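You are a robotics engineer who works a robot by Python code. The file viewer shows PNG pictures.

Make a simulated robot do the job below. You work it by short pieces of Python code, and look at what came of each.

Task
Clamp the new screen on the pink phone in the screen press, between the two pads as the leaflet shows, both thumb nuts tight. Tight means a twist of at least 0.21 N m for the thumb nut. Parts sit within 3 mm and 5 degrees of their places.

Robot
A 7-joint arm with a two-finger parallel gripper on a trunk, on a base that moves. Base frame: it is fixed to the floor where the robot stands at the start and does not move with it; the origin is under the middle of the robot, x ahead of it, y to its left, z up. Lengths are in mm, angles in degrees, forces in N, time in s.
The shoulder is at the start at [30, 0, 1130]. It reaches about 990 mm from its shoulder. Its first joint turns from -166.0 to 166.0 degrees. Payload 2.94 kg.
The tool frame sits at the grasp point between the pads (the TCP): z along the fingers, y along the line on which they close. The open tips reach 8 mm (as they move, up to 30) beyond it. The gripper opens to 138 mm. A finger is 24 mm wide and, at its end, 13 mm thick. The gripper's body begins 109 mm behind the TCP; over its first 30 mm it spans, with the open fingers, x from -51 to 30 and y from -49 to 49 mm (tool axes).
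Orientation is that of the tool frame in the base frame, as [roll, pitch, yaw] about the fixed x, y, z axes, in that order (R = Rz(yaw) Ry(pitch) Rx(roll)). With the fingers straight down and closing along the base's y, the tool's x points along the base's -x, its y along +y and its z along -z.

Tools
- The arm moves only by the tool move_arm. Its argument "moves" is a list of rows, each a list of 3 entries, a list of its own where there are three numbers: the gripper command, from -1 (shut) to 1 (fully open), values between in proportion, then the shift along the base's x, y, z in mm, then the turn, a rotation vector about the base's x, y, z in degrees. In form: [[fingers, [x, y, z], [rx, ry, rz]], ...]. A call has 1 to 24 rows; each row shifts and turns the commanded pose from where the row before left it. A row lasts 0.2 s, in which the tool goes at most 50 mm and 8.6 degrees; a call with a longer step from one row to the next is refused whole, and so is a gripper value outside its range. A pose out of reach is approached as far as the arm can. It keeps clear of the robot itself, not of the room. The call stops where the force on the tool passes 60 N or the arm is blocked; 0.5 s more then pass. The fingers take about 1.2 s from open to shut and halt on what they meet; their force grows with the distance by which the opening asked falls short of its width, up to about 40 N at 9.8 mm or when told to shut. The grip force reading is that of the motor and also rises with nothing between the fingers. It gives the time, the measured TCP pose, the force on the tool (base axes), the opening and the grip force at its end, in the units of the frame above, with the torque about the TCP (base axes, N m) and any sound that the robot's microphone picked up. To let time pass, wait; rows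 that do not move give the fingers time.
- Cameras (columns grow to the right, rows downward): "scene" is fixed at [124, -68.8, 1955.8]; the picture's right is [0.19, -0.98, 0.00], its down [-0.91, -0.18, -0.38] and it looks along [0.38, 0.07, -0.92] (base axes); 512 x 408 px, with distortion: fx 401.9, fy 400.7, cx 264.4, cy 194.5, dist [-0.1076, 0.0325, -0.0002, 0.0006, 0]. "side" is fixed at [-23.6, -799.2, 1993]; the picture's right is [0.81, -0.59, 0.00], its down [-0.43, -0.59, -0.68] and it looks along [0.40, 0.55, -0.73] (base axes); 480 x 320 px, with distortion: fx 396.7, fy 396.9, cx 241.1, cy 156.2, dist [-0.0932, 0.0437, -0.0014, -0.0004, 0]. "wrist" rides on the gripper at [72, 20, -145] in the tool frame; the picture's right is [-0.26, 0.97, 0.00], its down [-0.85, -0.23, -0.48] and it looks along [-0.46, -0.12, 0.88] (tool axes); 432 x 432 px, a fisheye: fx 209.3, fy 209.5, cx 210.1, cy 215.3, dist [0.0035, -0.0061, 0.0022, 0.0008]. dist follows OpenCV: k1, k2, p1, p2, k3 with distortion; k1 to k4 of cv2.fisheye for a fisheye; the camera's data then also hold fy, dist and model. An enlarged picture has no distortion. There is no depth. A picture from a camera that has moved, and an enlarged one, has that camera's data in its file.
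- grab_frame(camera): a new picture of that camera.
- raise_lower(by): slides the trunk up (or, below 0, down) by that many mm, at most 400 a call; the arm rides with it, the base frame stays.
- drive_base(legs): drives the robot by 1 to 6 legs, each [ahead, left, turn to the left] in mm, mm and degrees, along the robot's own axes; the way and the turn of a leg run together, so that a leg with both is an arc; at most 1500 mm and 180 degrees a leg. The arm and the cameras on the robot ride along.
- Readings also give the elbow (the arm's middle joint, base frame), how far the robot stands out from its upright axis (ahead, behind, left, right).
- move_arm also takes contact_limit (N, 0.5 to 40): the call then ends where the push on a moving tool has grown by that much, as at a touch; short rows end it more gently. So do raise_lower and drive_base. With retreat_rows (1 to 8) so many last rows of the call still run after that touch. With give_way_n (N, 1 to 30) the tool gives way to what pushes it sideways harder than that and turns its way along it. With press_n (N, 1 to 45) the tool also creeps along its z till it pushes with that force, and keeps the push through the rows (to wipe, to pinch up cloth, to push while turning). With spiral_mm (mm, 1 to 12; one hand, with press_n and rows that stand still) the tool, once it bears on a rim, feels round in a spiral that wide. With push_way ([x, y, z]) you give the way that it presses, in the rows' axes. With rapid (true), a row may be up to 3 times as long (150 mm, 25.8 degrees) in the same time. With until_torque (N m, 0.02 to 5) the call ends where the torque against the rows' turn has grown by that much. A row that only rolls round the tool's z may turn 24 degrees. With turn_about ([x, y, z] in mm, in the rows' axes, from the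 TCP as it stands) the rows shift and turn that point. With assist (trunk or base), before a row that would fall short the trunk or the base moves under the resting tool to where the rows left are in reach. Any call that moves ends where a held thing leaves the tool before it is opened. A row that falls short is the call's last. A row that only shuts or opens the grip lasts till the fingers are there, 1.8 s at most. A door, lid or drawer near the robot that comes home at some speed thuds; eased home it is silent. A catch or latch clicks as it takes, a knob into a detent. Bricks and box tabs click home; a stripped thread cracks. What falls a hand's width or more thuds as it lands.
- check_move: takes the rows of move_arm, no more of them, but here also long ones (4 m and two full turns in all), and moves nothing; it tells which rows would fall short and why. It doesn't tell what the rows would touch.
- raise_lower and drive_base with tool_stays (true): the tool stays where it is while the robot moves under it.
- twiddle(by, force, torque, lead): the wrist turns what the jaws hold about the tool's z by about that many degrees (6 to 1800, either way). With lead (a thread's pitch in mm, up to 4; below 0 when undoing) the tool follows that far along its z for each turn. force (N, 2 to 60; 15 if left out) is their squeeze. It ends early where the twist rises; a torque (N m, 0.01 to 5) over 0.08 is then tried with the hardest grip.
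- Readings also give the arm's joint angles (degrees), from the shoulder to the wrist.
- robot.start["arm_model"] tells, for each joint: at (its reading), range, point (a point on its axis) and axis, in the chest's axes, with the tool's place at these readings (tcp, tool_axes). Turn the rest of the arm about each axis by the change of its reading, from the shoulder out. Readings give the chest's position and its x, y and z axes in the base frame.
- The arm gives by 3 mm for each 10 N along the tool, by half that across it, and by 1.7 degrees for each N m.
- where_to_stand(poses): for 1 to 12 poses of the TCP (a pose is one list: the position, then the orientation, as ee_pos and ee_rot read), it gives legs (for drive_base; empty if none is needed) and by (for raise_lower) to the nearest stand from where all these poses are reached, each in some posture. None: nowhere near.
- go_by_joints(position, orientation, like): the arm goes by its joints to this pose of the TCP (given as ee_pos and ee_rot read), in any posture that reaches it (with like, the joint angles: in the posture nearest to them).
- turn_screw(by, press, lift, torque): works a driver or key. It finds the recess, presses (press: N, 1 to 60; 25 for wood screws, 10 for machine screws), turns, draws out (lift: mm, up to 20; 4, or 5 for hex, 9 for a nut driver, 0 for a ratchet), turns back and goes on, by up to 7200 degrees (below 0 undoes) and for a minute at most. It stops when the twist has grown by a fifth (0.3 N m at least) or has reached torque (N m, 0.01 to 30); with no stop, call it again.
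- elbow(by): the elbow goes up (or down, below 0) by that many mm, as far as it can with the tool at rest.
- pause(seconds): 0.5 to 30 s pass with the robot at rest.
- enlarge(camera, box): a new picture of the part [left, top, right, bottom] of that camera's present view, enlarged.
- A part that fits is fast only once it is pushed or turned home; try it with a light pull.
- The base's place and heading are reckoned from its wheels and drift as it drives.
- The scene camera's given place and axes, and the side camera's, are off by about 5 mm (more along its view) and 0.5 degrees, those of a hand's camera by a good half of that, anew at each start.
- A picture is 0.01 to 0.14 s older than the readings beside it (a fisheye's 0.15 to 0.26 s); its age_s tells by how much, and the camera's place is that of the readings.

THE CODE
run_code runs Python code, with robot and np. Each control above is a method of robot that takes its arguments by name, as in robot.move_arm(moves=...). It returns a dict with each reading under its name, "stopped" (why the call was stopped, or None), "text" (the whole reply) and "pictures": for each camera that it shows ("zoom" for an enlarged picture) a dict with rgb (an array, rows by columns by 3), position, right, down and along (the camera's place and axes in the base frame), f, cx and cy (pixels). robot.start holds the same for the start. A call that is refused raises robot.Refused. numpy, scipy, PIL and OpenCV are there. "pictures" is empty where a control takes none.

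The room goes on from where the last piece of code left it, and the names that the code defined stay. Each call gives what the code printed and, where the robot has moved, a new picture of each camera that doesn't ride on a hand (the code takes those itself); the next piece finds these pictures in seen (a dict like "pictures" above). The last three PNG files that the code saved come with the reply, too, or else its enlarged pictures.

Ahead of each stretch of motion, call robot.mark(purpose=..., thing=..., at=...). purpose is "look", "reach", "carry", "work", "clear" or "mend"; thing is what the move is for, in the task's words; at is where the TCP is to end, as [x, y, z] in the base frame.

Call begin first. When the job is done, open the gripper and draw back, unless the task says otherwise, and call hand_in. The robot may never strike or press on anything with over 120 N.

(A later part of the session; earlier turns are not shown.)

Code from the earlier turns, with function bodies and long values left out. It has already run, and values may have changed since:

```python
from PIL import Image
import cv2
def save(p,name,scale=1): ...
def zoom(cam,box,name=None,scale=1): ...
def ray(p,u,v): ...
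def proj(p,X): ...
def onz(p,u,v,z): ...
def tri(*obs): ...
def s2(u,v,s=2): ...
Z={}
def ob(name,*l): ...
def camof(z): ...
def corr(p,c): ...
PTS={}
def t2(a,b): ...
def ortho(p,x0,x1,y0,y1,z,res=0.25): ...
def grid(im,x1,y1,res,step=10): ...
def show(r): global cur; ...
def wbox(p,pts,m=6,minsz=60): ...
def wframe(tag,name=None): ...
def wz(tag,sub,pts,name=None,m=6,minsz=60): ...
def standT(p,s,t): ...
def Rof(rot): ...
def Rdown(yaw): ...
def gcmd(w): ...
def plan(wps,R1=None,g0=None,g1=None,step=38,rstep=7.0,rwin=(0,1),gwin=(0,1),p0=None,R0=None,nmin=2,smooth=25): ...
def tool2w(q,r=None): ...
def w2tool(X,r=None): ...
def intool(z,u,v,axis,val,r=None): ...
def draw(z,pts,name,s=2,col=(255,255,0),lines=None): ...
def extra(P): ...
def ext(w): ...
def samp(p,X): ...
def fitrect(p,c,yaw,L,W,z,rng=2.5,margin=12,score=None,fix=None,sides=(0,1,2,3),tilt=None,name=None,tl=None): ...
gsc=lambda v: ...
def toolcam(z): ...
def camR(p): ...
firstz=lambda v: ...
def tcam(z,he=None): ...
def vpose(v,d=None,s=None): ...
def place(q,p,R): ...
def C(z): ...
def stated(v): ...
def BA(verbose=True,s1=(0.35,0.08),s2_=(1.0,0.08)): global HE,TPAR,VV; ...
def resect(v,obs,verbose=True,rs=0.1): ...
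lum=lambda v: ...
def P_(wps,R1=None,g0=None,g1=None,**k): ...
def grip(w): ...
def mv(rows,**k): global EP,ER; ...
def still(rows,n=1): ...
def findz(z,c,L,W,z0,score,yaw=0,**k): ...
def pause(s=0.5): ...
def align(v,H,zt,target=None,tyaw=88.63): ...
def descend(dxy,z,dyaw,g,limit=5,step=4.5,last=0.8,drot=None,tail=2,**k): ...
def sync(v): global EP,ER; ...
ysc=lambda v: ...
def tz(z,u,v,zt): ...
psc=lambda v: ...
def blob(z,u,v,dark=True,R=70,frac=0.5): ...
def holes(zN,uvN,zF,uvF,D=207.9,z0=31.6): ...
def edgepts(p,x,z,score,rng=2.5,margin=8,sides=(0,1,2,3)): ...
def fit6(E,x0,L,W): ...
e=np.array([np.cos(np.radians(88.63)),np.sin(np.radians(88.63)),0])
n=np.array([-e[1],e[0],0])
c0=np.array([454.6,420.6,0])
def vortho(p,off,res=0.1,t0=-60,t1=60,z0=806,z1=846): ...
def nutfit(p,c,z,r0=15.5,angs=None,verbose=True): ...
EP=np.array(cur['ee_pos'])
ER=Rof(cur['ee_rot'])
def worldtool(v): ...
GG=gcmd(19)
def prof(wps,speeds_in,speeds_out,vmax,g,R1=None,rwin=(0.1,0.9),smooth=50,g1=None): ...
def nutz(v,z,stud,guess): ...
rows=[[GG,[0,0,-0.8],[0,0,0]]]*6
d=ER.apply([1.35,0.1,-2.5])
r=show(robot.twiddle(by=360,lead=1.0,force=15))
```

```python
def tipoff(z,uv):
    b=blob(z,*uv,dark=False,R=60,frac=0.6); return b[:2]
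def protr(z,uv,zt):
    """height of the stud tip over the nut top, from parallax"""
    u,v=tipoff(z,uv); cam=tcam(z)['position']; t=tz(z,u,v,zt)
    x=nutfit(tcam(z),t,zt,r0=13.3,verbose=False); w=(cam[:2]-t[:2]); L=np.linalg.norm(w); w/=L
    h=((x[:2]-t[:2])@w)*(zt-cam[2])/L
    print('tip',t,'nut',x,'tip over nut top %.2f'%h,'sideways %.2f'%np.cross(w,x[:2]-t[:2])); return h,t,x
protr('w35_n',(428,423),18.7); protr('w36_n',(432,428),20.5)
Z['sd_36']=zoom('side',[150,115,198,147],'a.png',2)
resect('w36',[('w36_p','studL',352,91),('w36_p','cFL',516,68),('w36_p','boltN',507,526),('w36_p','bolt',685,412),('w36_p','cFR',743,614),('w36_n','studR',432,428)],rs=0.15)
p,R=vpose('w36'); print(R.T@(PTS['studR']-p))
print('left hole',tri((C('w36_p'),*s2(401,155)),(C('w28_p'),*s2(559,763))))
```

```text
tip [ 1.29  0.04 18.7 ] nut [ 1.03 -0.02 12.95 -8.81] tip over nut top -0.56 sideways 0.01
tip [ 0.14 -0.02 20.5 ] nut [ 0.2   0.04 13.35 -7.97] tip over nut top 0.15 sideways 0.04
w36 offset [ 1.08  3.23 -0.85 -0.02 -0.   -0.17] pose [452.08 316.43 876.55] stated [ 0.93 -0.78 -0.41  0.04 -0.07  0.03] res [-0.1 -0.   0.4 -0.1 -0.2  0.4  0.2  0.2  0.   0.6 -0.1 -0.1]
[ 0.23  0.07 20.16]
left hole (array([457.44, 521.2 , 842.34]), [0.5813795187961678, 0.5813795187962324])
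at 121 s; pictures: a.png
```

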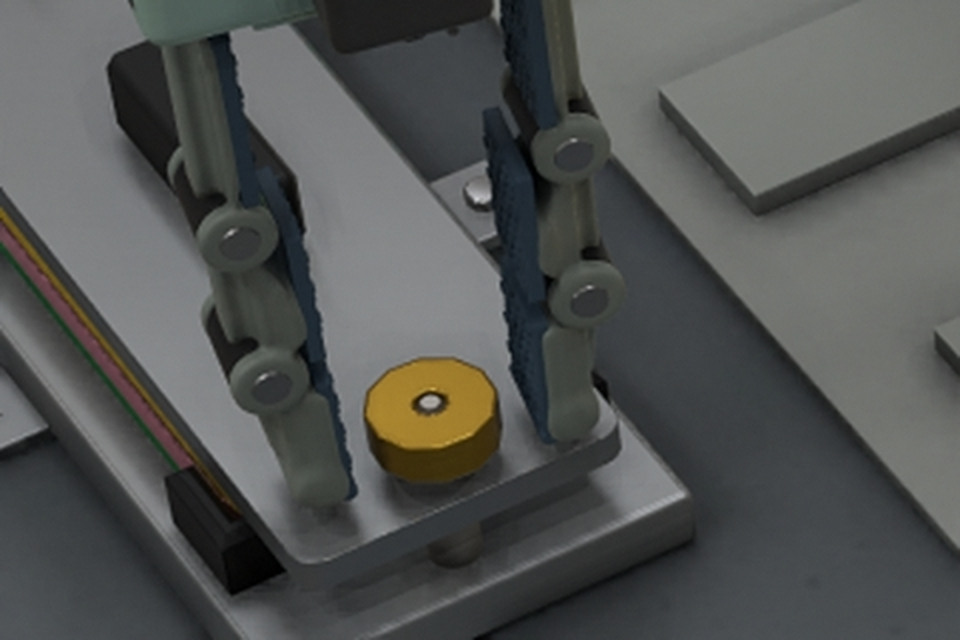

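```python
r=show(robot.twiddle(by=1260,lead=1.0,force=15)); print(r['text'])
wframe('w37'); wz('w37','n',[tool2w([0,0,20])],'b.png',minsz=72)
Z['sd_37']=zoom('side',[150,115,198,147],'a.png',2)
```

```text
t 183.2 pos [451.1, 312.5, 872.7] rot [179.7, -0.7, 66.4] F [-0.1, -0.1, 0.0] T [0.02, -0.02, 0.0] w 39.8 gf 0.0 stopped None
time_s: 183.2
ee_pos: [451.1, 312.5, 872.7]
ee_rot: [179.7, -0.7, 66.4]
wrist_force: [-0.1, -0.1, 0.0]
mean force: [0.07, 0.0, 0.13]
wrist_torque: [0.02, -0.02, 0.0]
grip_width: 39.8
grip_force: 0.0
joint angles: [-68.5, 58.9, -22.8, 64.2, 22.2, 60.1, 158.9]
elbow: [232.9, 73.5, 1290.6]
trunk travel left (down, up): [-350.0, 104.0]
robot x, y, heading: [70.6, -224.4, 0.1]
stands out: [450.0, 283.0, 616.0, 283.0]
chest position: [71.1, -224.4, 1130.4]
chest axes: [[1.0, 0.0036, 0.0], [-0.0036, 1.0, 0.0], [0.0, 0.0, 1.0]]
fingers rolled: 1090.0
strokes: 7
at 183 s; pictures: scene, side, b.png, a.png
```

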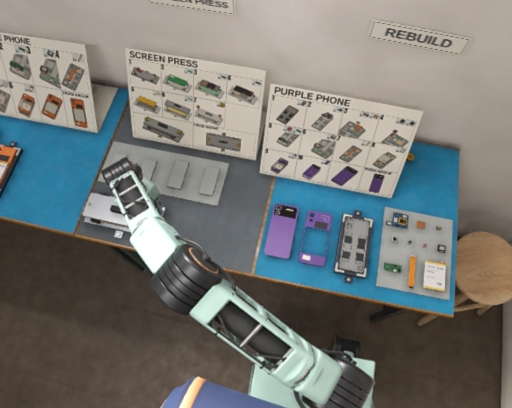

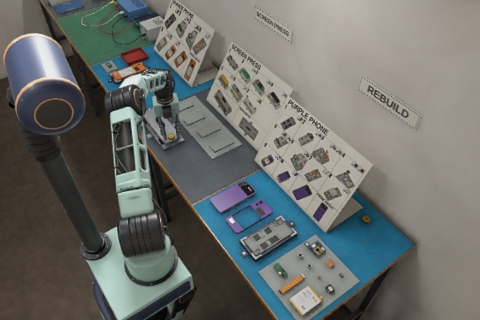

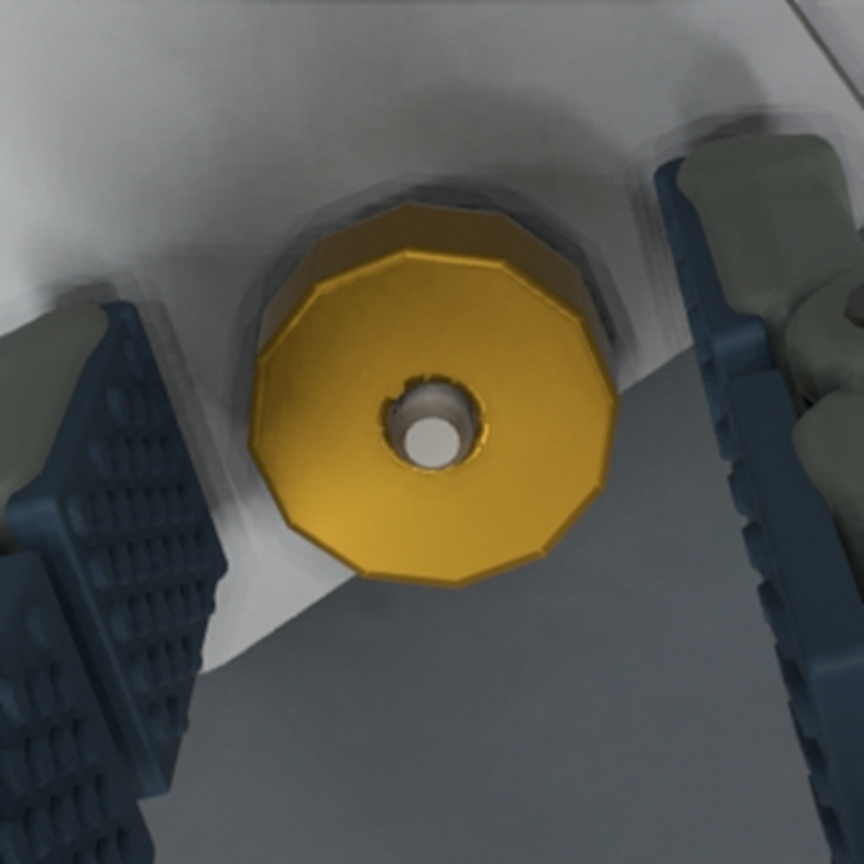

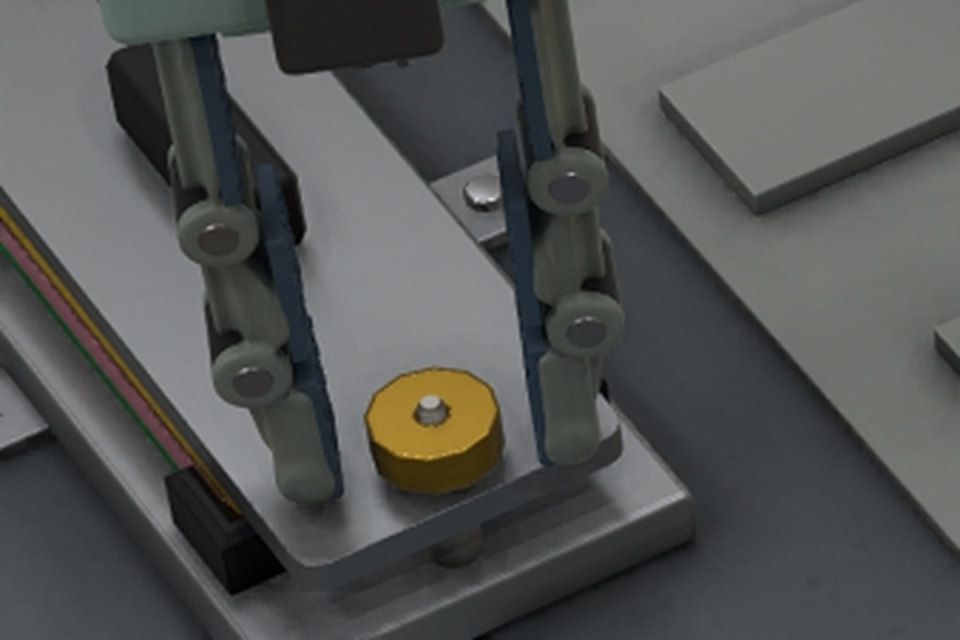

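```python
h,t,x=protr('w37_n',(433,443),17.3)
sd=C('sd_37'); S=PTS['studR']
def uv2(p,X): return (proj(p,X)+.5)*2-.5
print('tip',uv2(sd,S),'px per mm',uv2(sd,S-[0,0,10])-uv2(sd,S))
pts=[]
ztop=856.4-h
for zz in(ztop,ztop-12):
    for a in np.radians(np.arange(0,360,15)): pts.append([S[0]+13.9*np.cos(a),S[1]+13.9*np.sin(a),zz])
im=cv2.resize(Z['sd_37']['rgb'].astype(np.uint8),None,fx=8,fy=8,interpolation=cv2.INTER_CUBIC)
o_=np.array([430,402])-uv2(sd,S)
for u,v in (uv2(sd,np.array(pts))+o_+.5)*4-.5: cv2.circle(im,(int(u),int(v)),2,(255,0,255),-1)
Image.fromarray(im[1350:2400,1200:2500]).save('a.png')
# nut height from the hand picture (near vertex, top and bottom)
t_=tz('w37_n',407,251,20.4); o_,d_=ray(tcam('w37_n'),*s2(408,203)); k=((t_-o_)[:2]@d_[:2])/(d_[:2]@d_[:2]); print(t_,o_+k*d_)
```

```text
tip [ 0.39  0.15 17.3 ] nut [ 1.83  0.62 13.04 -7.9 ] tip over nut top 3.13 sideways 0.03
tip [429.68 401.14] px per mm [ 5.77 34.58]
[14.    1.96 20.4 ] [14.05  1.83 30.22]
at 183 s; pictures: a.png
```

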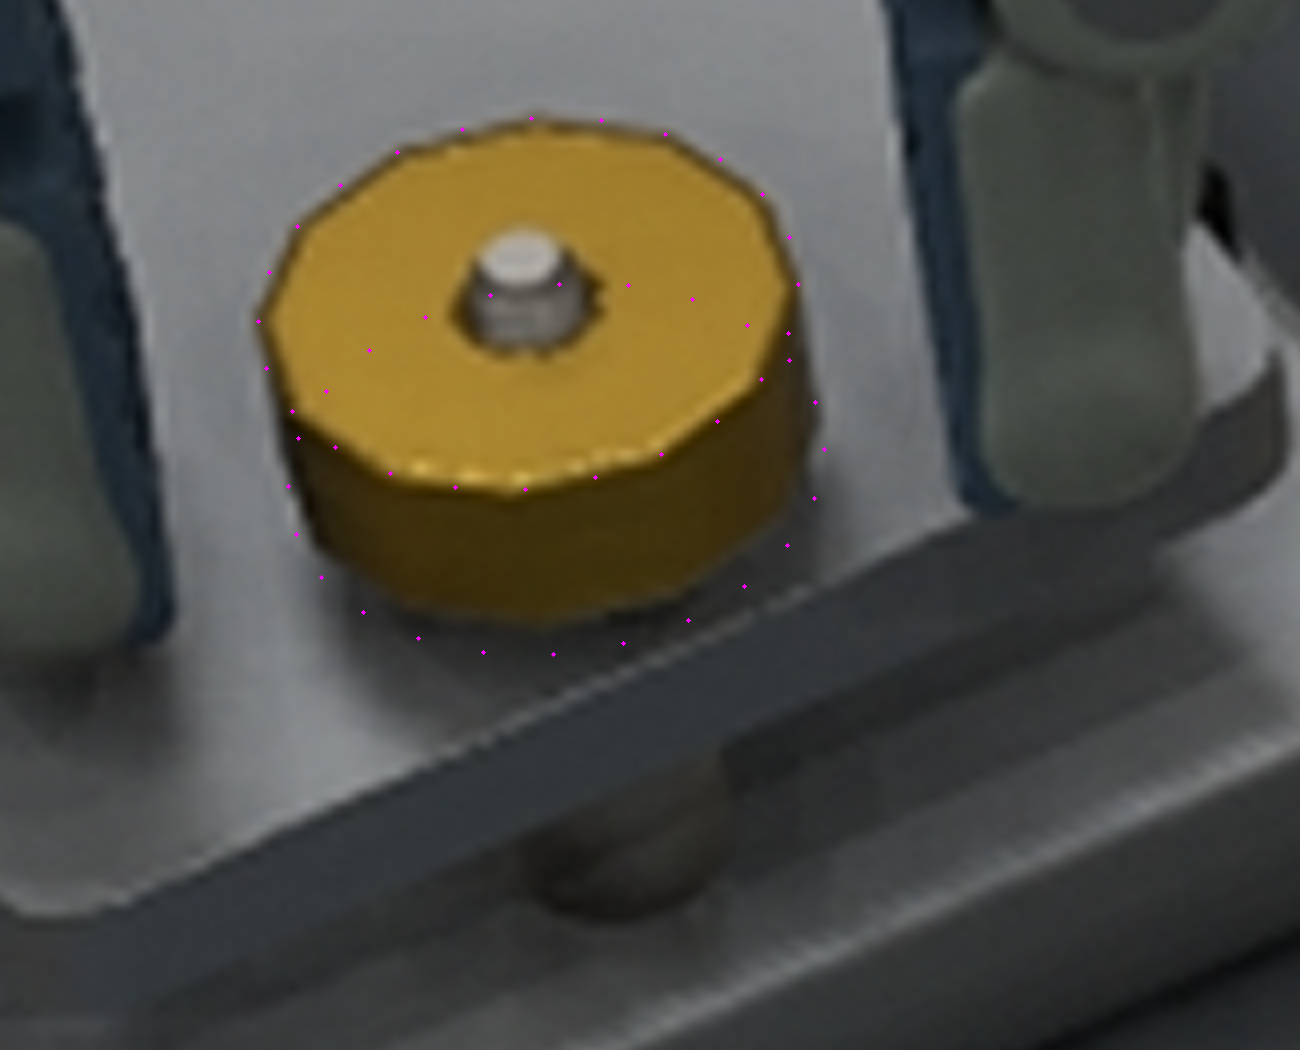

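```python
EP=np.array([452.1,316.5,873.7]); ER=Rof(cur['ee_rot'])
rv=np.degrees((Rdown(cur['ee_rot'][2])*ER.inv()).as_rotvec()); print(rv)
d=ER.apply([0.3,0.1,-2.0])
mv([[gcmd(39.8),[float(v) for v in d],[float(v)*0.7 for v in rv]]])
r=show(robot.twiddle(by=1080,lead=1.0,force=15)); print(r['text'])
wframe('w38'); wz('w38','n',[tool2w([0,0,20])],'b.png',minsz=72)
Z['sd_38']=zoom('side',[150,115,198,147],'a.png',2)
```

```text
[-0.52  0.56  0.  ]
t 183.8 pos [451.4, 312.4, 877.1] rot [179.7, 0.1, 66.5] F [0.0, 0.7, 0.5] T [-0.02, -0.02, -0.03] w 39.8 gf 0.0 stopped None
   est [452.29 316.72 875.7 ] [179.91  -0.21  66.4 ]
t 248.2 pos [451.6, 312.2, 874.4] rot [-179.4, 0.2, -106.5] F [-0.5, 0.1, -0.6] T [0.02, 0.04, -0.01] w 39.1 gf 0.1 stopped it turns too hard, or the strokes slip, at about 0.72 N m
time_s: 248.2
ee_pos: [451.6, 312.2, 874.4]
ee_rot: [-179.4, 0.2, -106.5]
wrist_force: [-0.5, 0.1, -0.6]
mean force: [0.09, 0.0, 0.16]
wrist_torque: [0.02, 0.04, -0.01]
grip_width: 39.1
grip_force: 0.1
joint angles: [-49.1, 58.2, 15.2, 63.4, -15.4, 59.9, -8.3]
elbow: [304.7, 28.0, 1290.3]
trunk travel left (down, up): [-350.0, 104.0]
robot x, y, heading: [70.6, -224.4, 0.1]
stands out: [435.0, 283.0, 590.0, 283.0]
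chest position: [71.1, -224.4, 1130.4]
chest axes: [[1.0, 0.0036, 0.0], [-0.0036, 1.0, 0.0], [0.0, 0.0, 1.0]]
fingers rolled: 529.0
strokes: 9
stopped: it turns too hard, or the strokes slip, at about 0.72 N m
at 248 s; pictures: scene, side, b.png, a.png
```

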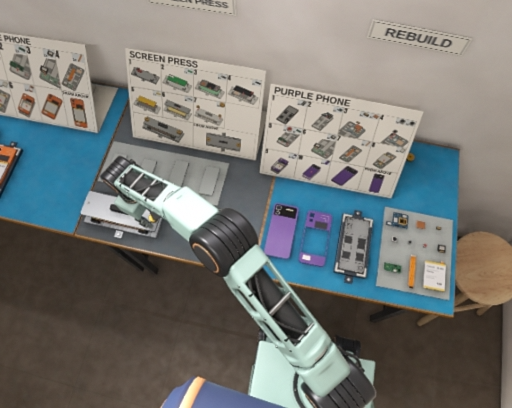

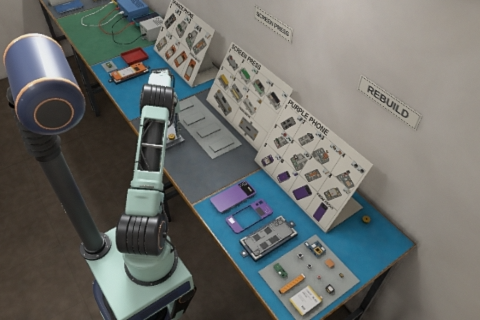

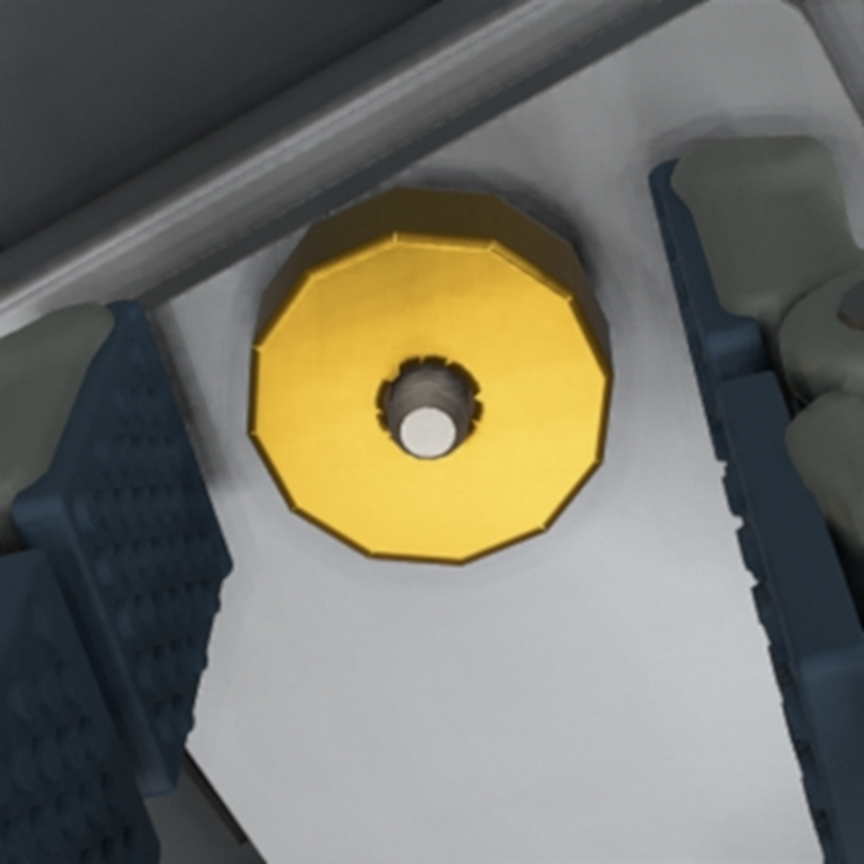

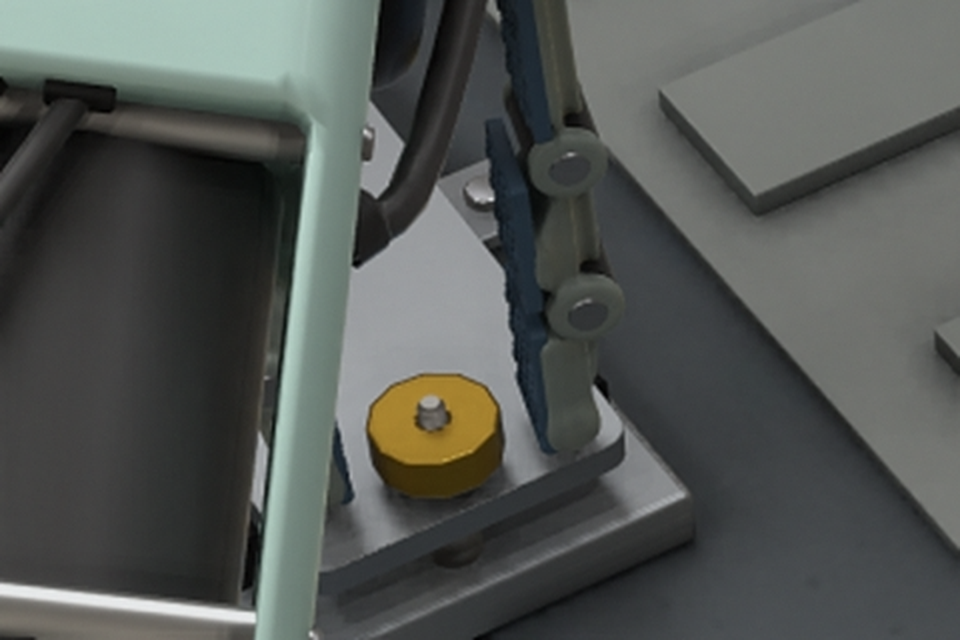

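```python
h,t,x=protr('w38_n',(428,432),18)
wz('w38','p',[PTS[n]+[-2.2,-4.8,0] for n in['cFR','cNR','studR','bolt','boltN','studL','cNL','cFL']],'c.png')
Z['sc_38']=zoom('scene',[76,180,171,256],'a.png',2)
ims=[cv2.resize(Z[z]['rgb'][170:310,120:360].astype(np.uint8),None,fx=4,fy=4,interpolation=cv2.INTER_CUBIC) for z in('sd_37','sd_38')]
Image.fromarray((255*(np.concatenate(ims)/255.)**0.7).astype(np.uint8)).save('b.png')
```

```text
tip [ 0.96 -0.04 18.  ] nut [ 3.16  0.68 12.57 -9.93] tip over nut top 4.87 sideways 0.05
at 248 s; pictures: c.png, a.png, b.png
```

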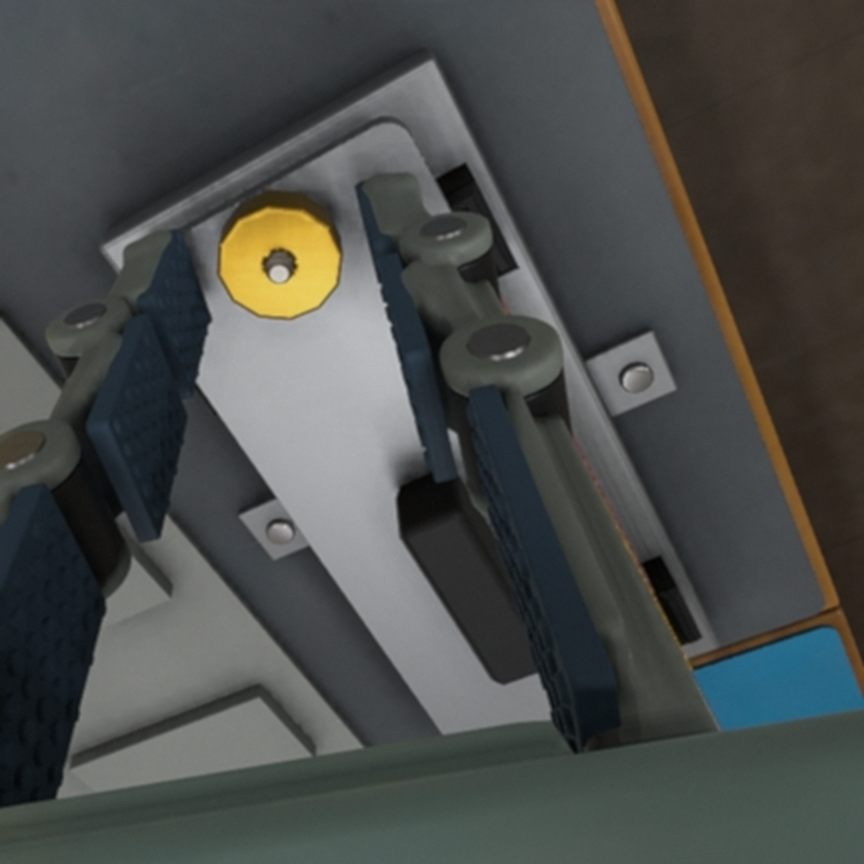

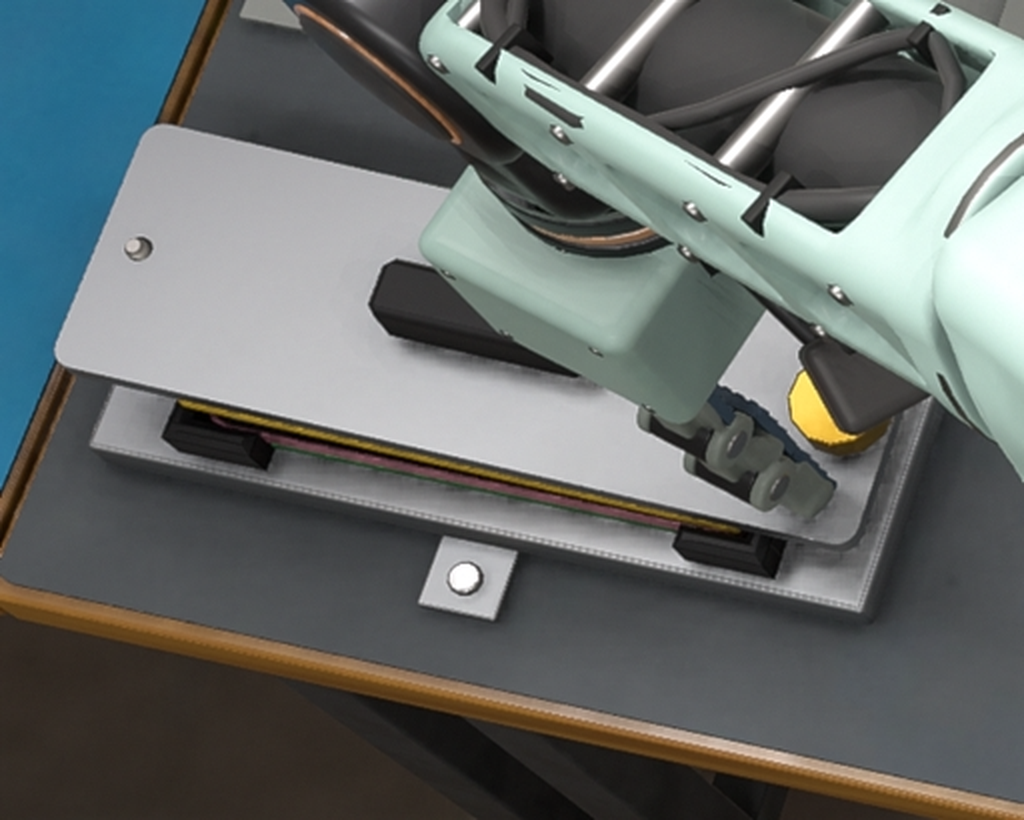

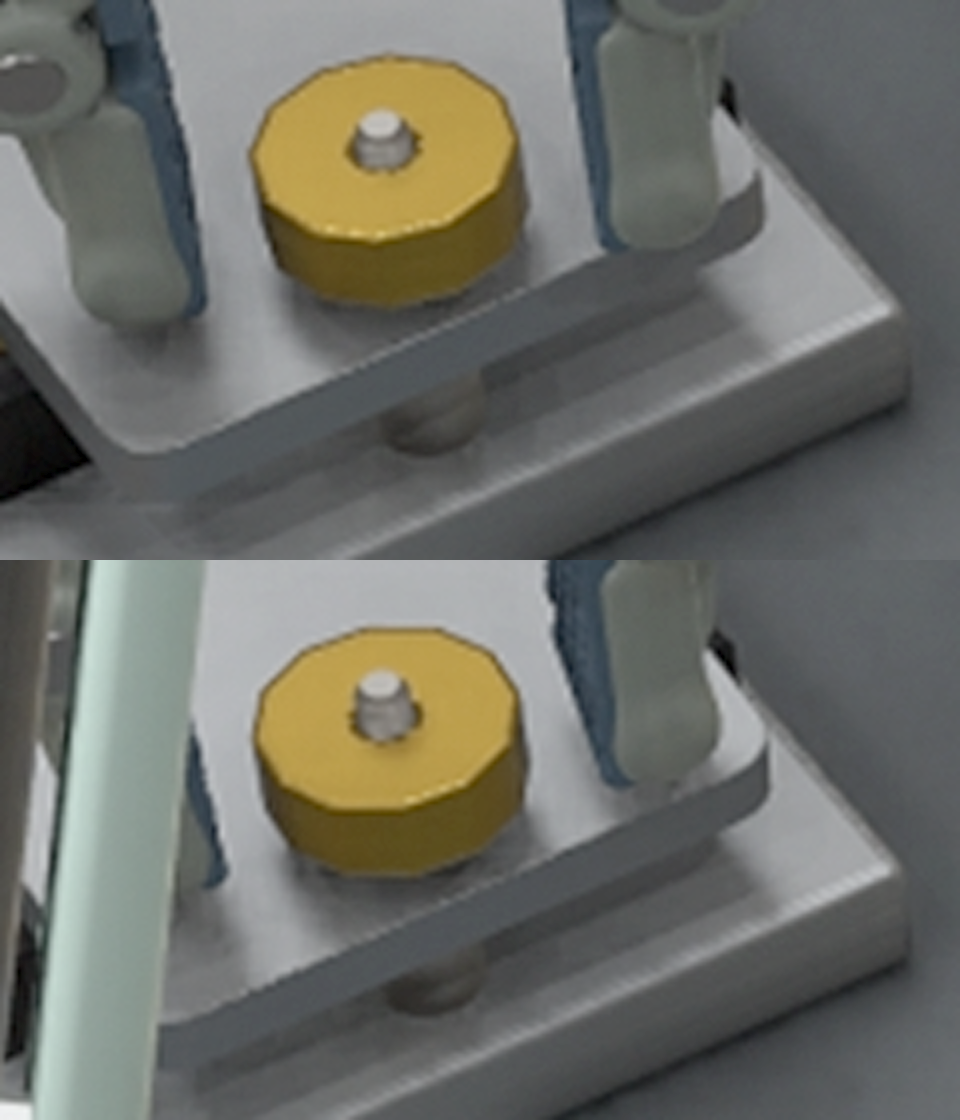

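```python
robot.mark(purpose='mend',thing='thumb nut',at=[451.6,312.2,876])
r=show(robot.twiddle(by=-600,lead=-1.0,force=35)); print(r['text'])
wframe('w39'); wz('w39','n',[tool2w([0,0,20])],'b.png',minsz=72)
Z['sc_39']=zoom('scene',[76,180,171,256],'a.png',2)
Z['sd_39']=zoom('side',[130,98,214,154],'c.png',2)
```

```text
t 300.9 pos [450.9, 311.9, 876.1] rot [-179.3, -0.4, -47.0] F [1.2, 0.4, 0.6] T [-0.01, 0.02, 0.01] w 40.2 gf 0.1 stopped None
time_s: 300.9
ee_pos: [450.9, 311.9, 876.1]
ee_rot: [-179.3, -0.4, -47.0]
wrist_force: [1.2, 0.4, 0.6]
mean force: [-0.15, 0.08, 0.04]
wrist_torque: [-0.01, 0.02, 0.01]
grip_width: 40.2
grip_force: 0.1
joint angles: [-44.7, 59.0, 23.7, 64.1, -23.8, 60.8, -63.4]
elbow: [321.8, 12.1, 1289.0]
trunk travel left (down, up): [-350.0, 104.0]
robot x, y, heading: [70.6, -224.4, 0.1]
stands out: [436.0, 283.0, 589.0, 283.0]
chest position: [71.1, -224.4, 1130.4]
chest axes: [[1.0, 0.0036, 0.0], [-0.0036, 1.0, 0.0], [0.0, 0.0, 1.0]]
fingers rolled: -600.0
strokes: 6
at 301 s; pictures: scene, side, b.png, a.png, c.png
```

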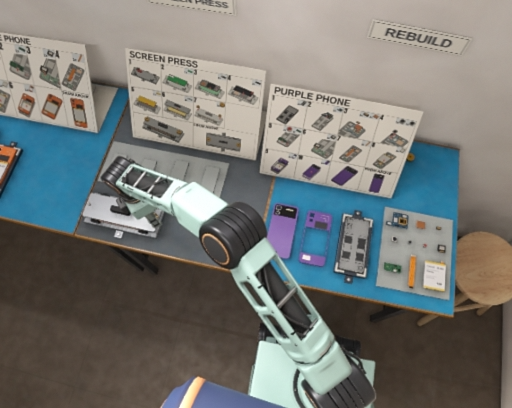

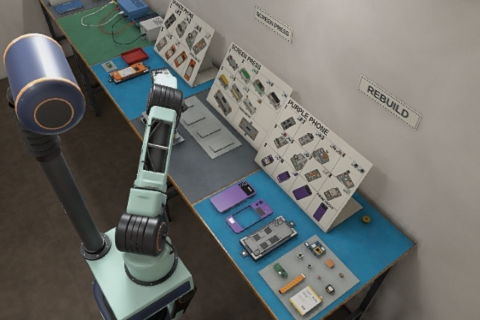

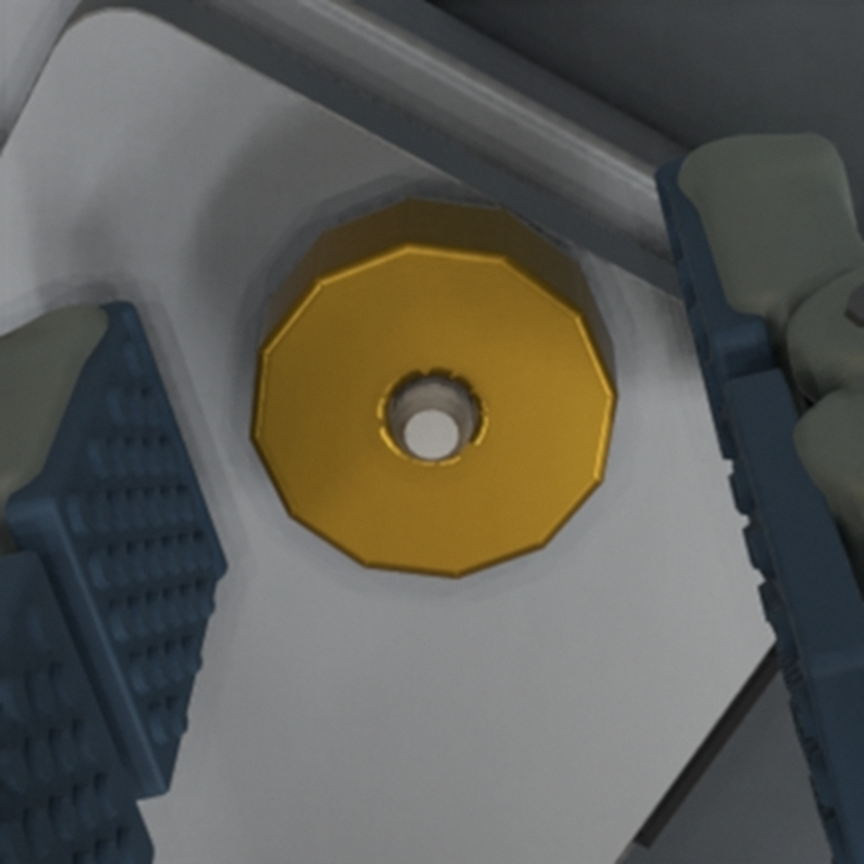

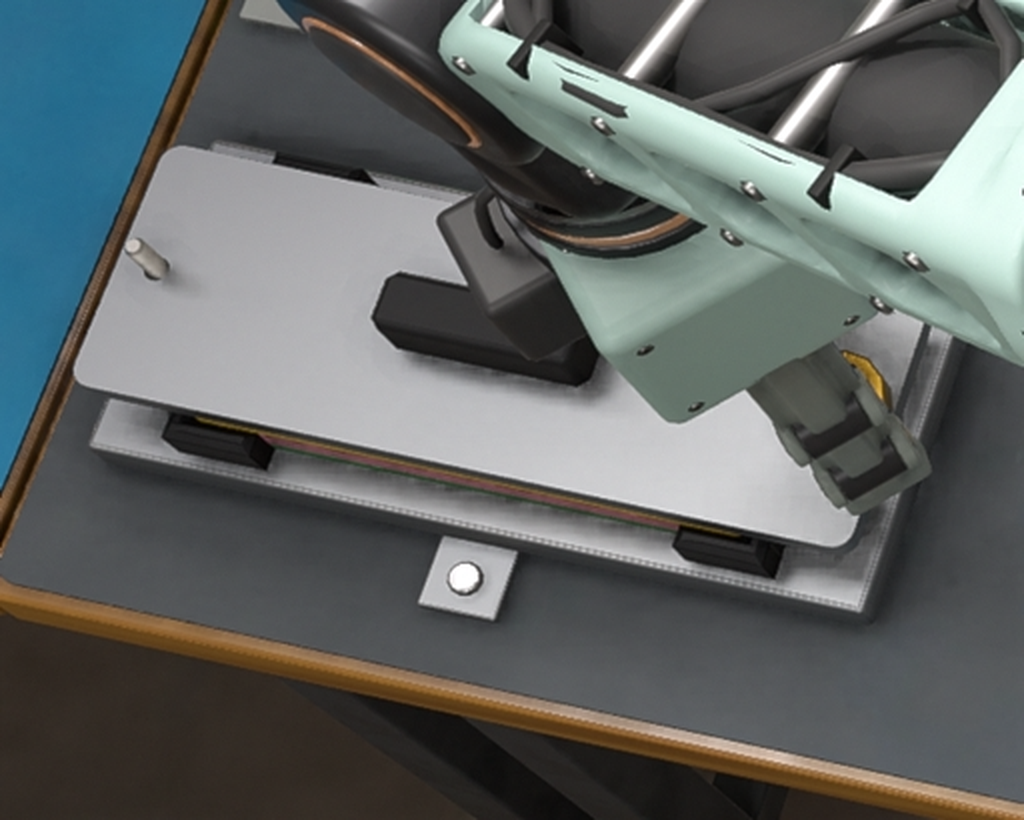

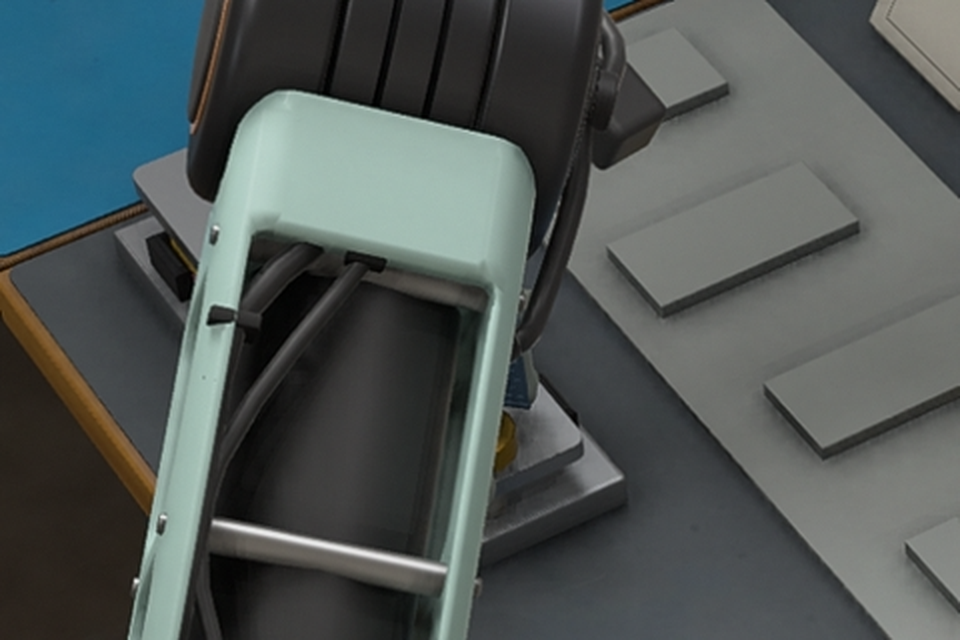

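```python
h,t,x=protr('w39_n',(432,434),19)
EP=np.array(cur['ee_pos']); ER=Rof(cur['ee_rot'])
robot.mark(purpose='clear',thing='thumb nut',at=[470,230,945])
r=mv(P_([[451,311,930],[470,230,945]],Rdown(-91.3),gcmd(40),gcmd(42),step=36,rwin=(0.2,1),rstep=8.4))
robot.mark(purpose='reach',thing='thumb nut',at=[818,-433,833])
r=show(robot.drive_base(legs=[[25,-195,0]])); print(r['text'])
Z['sc_40']=zoom('scene',[84,188,169,256],'a.png',2)
Z['sd_40']=zoom('side',[130,100,202,148],'b.png',2)
Image.fromarray(np.concatenate([vortho(C('sd_27b'),38.1),vortho(C('sd_40'),38.1),vortho(C('sc_40'),38.1)])).save('c.png')
```

```text
tip [ 0.28  0.06 19.  ] nut [ 1.75  0.57 12.84 -7.58] tip over nut top 3.26 sideways 0.06
t 303.0 pos [470.9, 229.4, 946.5] rot [-179.9, 0.2, -91.2] F [0.1, 0.3, 0.0] T [0.0, -0.02, 0.01] w 41.1 gf 0.1 stopped None
   est [470. 230. 945.] [180.    0.  -91.3]
t 305.4 pos [495.7, 35.2, 945.1] rot [-180.0, 0.2, -91.0] F [0.4, -0.1, 0.0] T [-0.02, -0.01, -0.01] w 41.1 gf 0.2 stopped None
time_s: 305.4
ee_pos: [495.7, 35.2, 945.1]
ee_rot: [-180.0, 0.2, -91.0]
wrist_force: [0.4, -0.1, 0.0]
wrist_torque: [-0.02, -0.01, -0.01]
grip_width: 41.1
grip_force: 0.2
joint angles: [-40.3, 43.6, 16.6, 79.0, -13.3, 59.0, -29.4]
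elbow: [326.7, -235.0, 1368.8]
trunk travel left (down, up): [-350.0, 104.0]
robot x, y, heading: [98.4, -421.6, 0.5]
stands out: [449.0, 283.0, 504.0, 283.0]
chest position: [97.1, -420.1, 1129.5]
chest axes: [[1.0, 0.005, 0.0001], [-0.005, 1.0, -0.0002], [-0.0001, 0.0002, 1.0]]
at 305 s; pictures: scene, side, a.png, b.png, c.png
```

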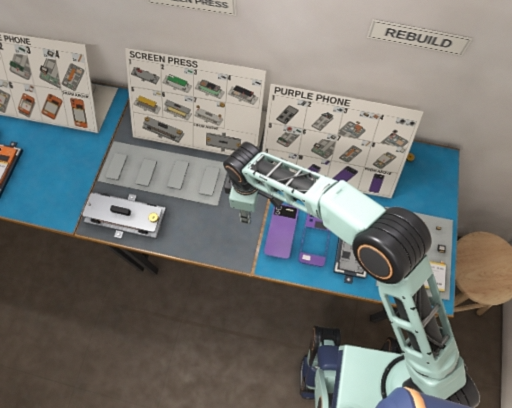

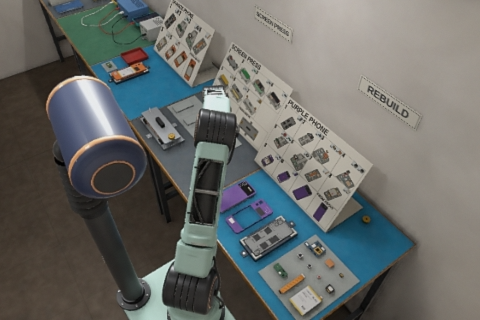

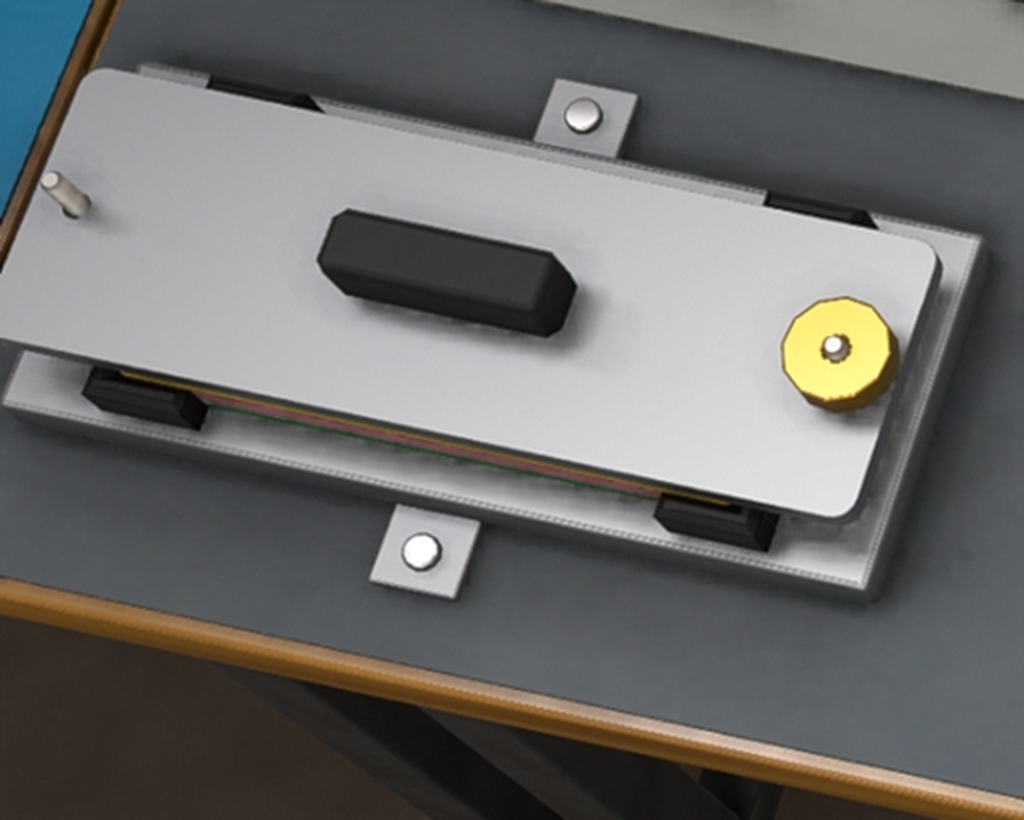

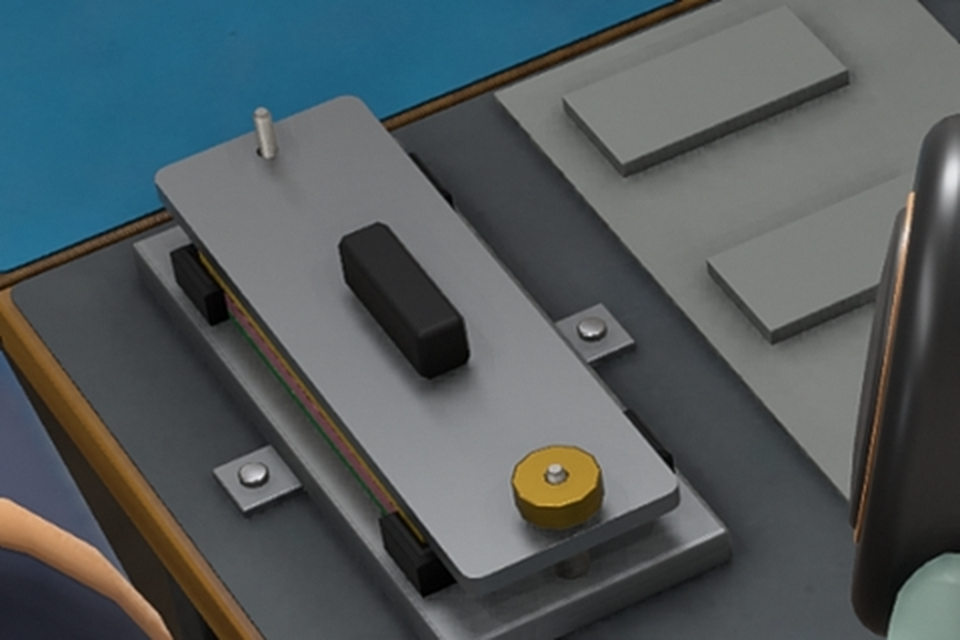

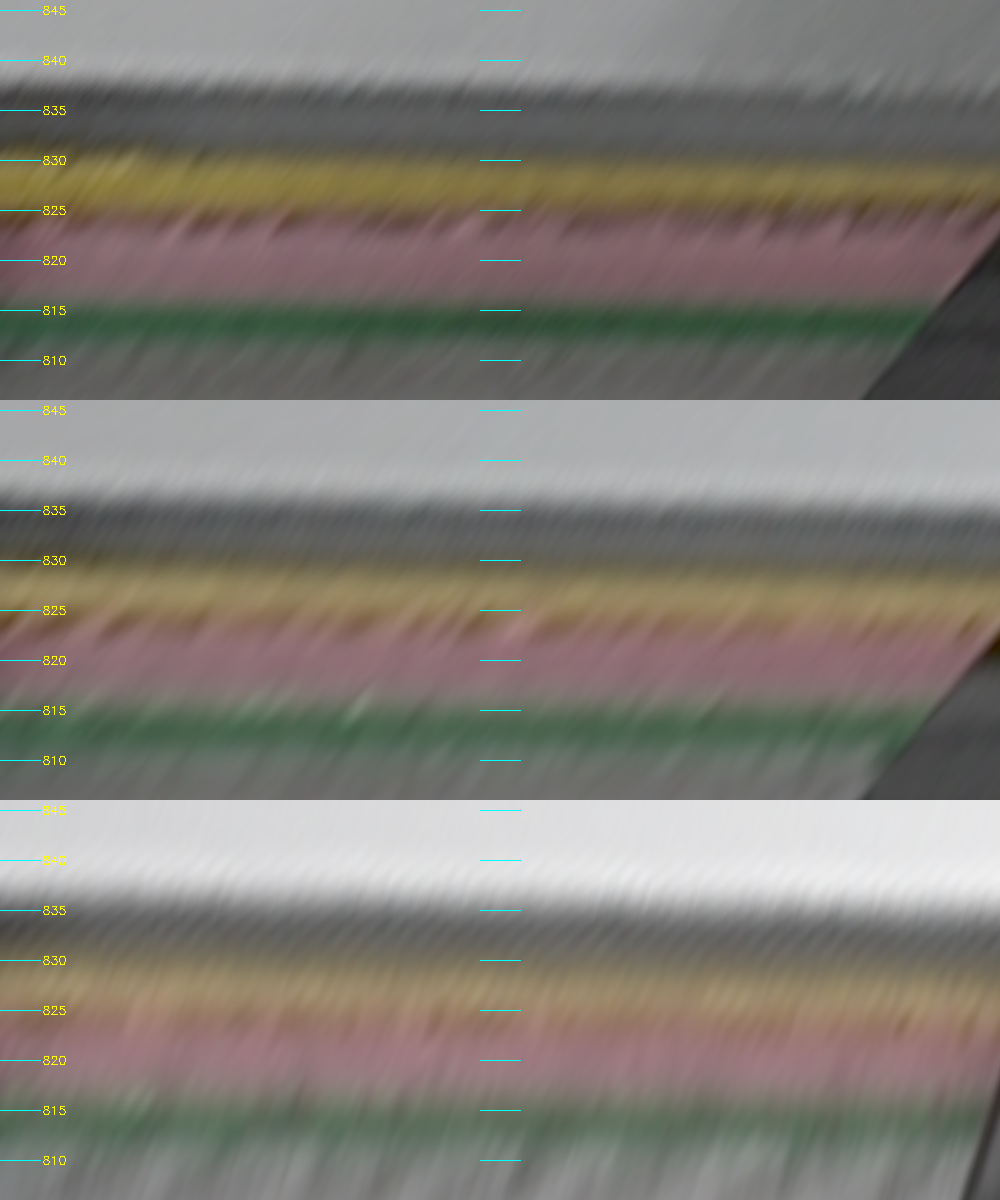

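```python
def onside(z,u,v,off=38.1):
    o,d=ray(C(z),*s2(u,v)); k=(off-(o-c0)@n)/(d@n); X=o+k*d; return np.array([(X-c0)@e,X[2]])
n=np.array([-e[1],e[0],0]) if len(np.shape(e))==1 and len(e)==3 else None
print('yellow ends',onside('sc_40',118,371),onside('sc_40',735,504),'before',onside('sc_26',625,477))
EP=np.array(cur['ee_pos']); ER=Rof(cur['ee_rot'])
wframe('w40','a.png'); wz('w40','a',[PTS[k] for k in['rackNR','rackFR','cFR','cNR','studR']],'b.png',m=10)
```

```text
yellow ends [ 82.39 828.74] [-82.48 826.86] before [-85.67 829.88]
at 305 s; pictures: a.png, b.png
```

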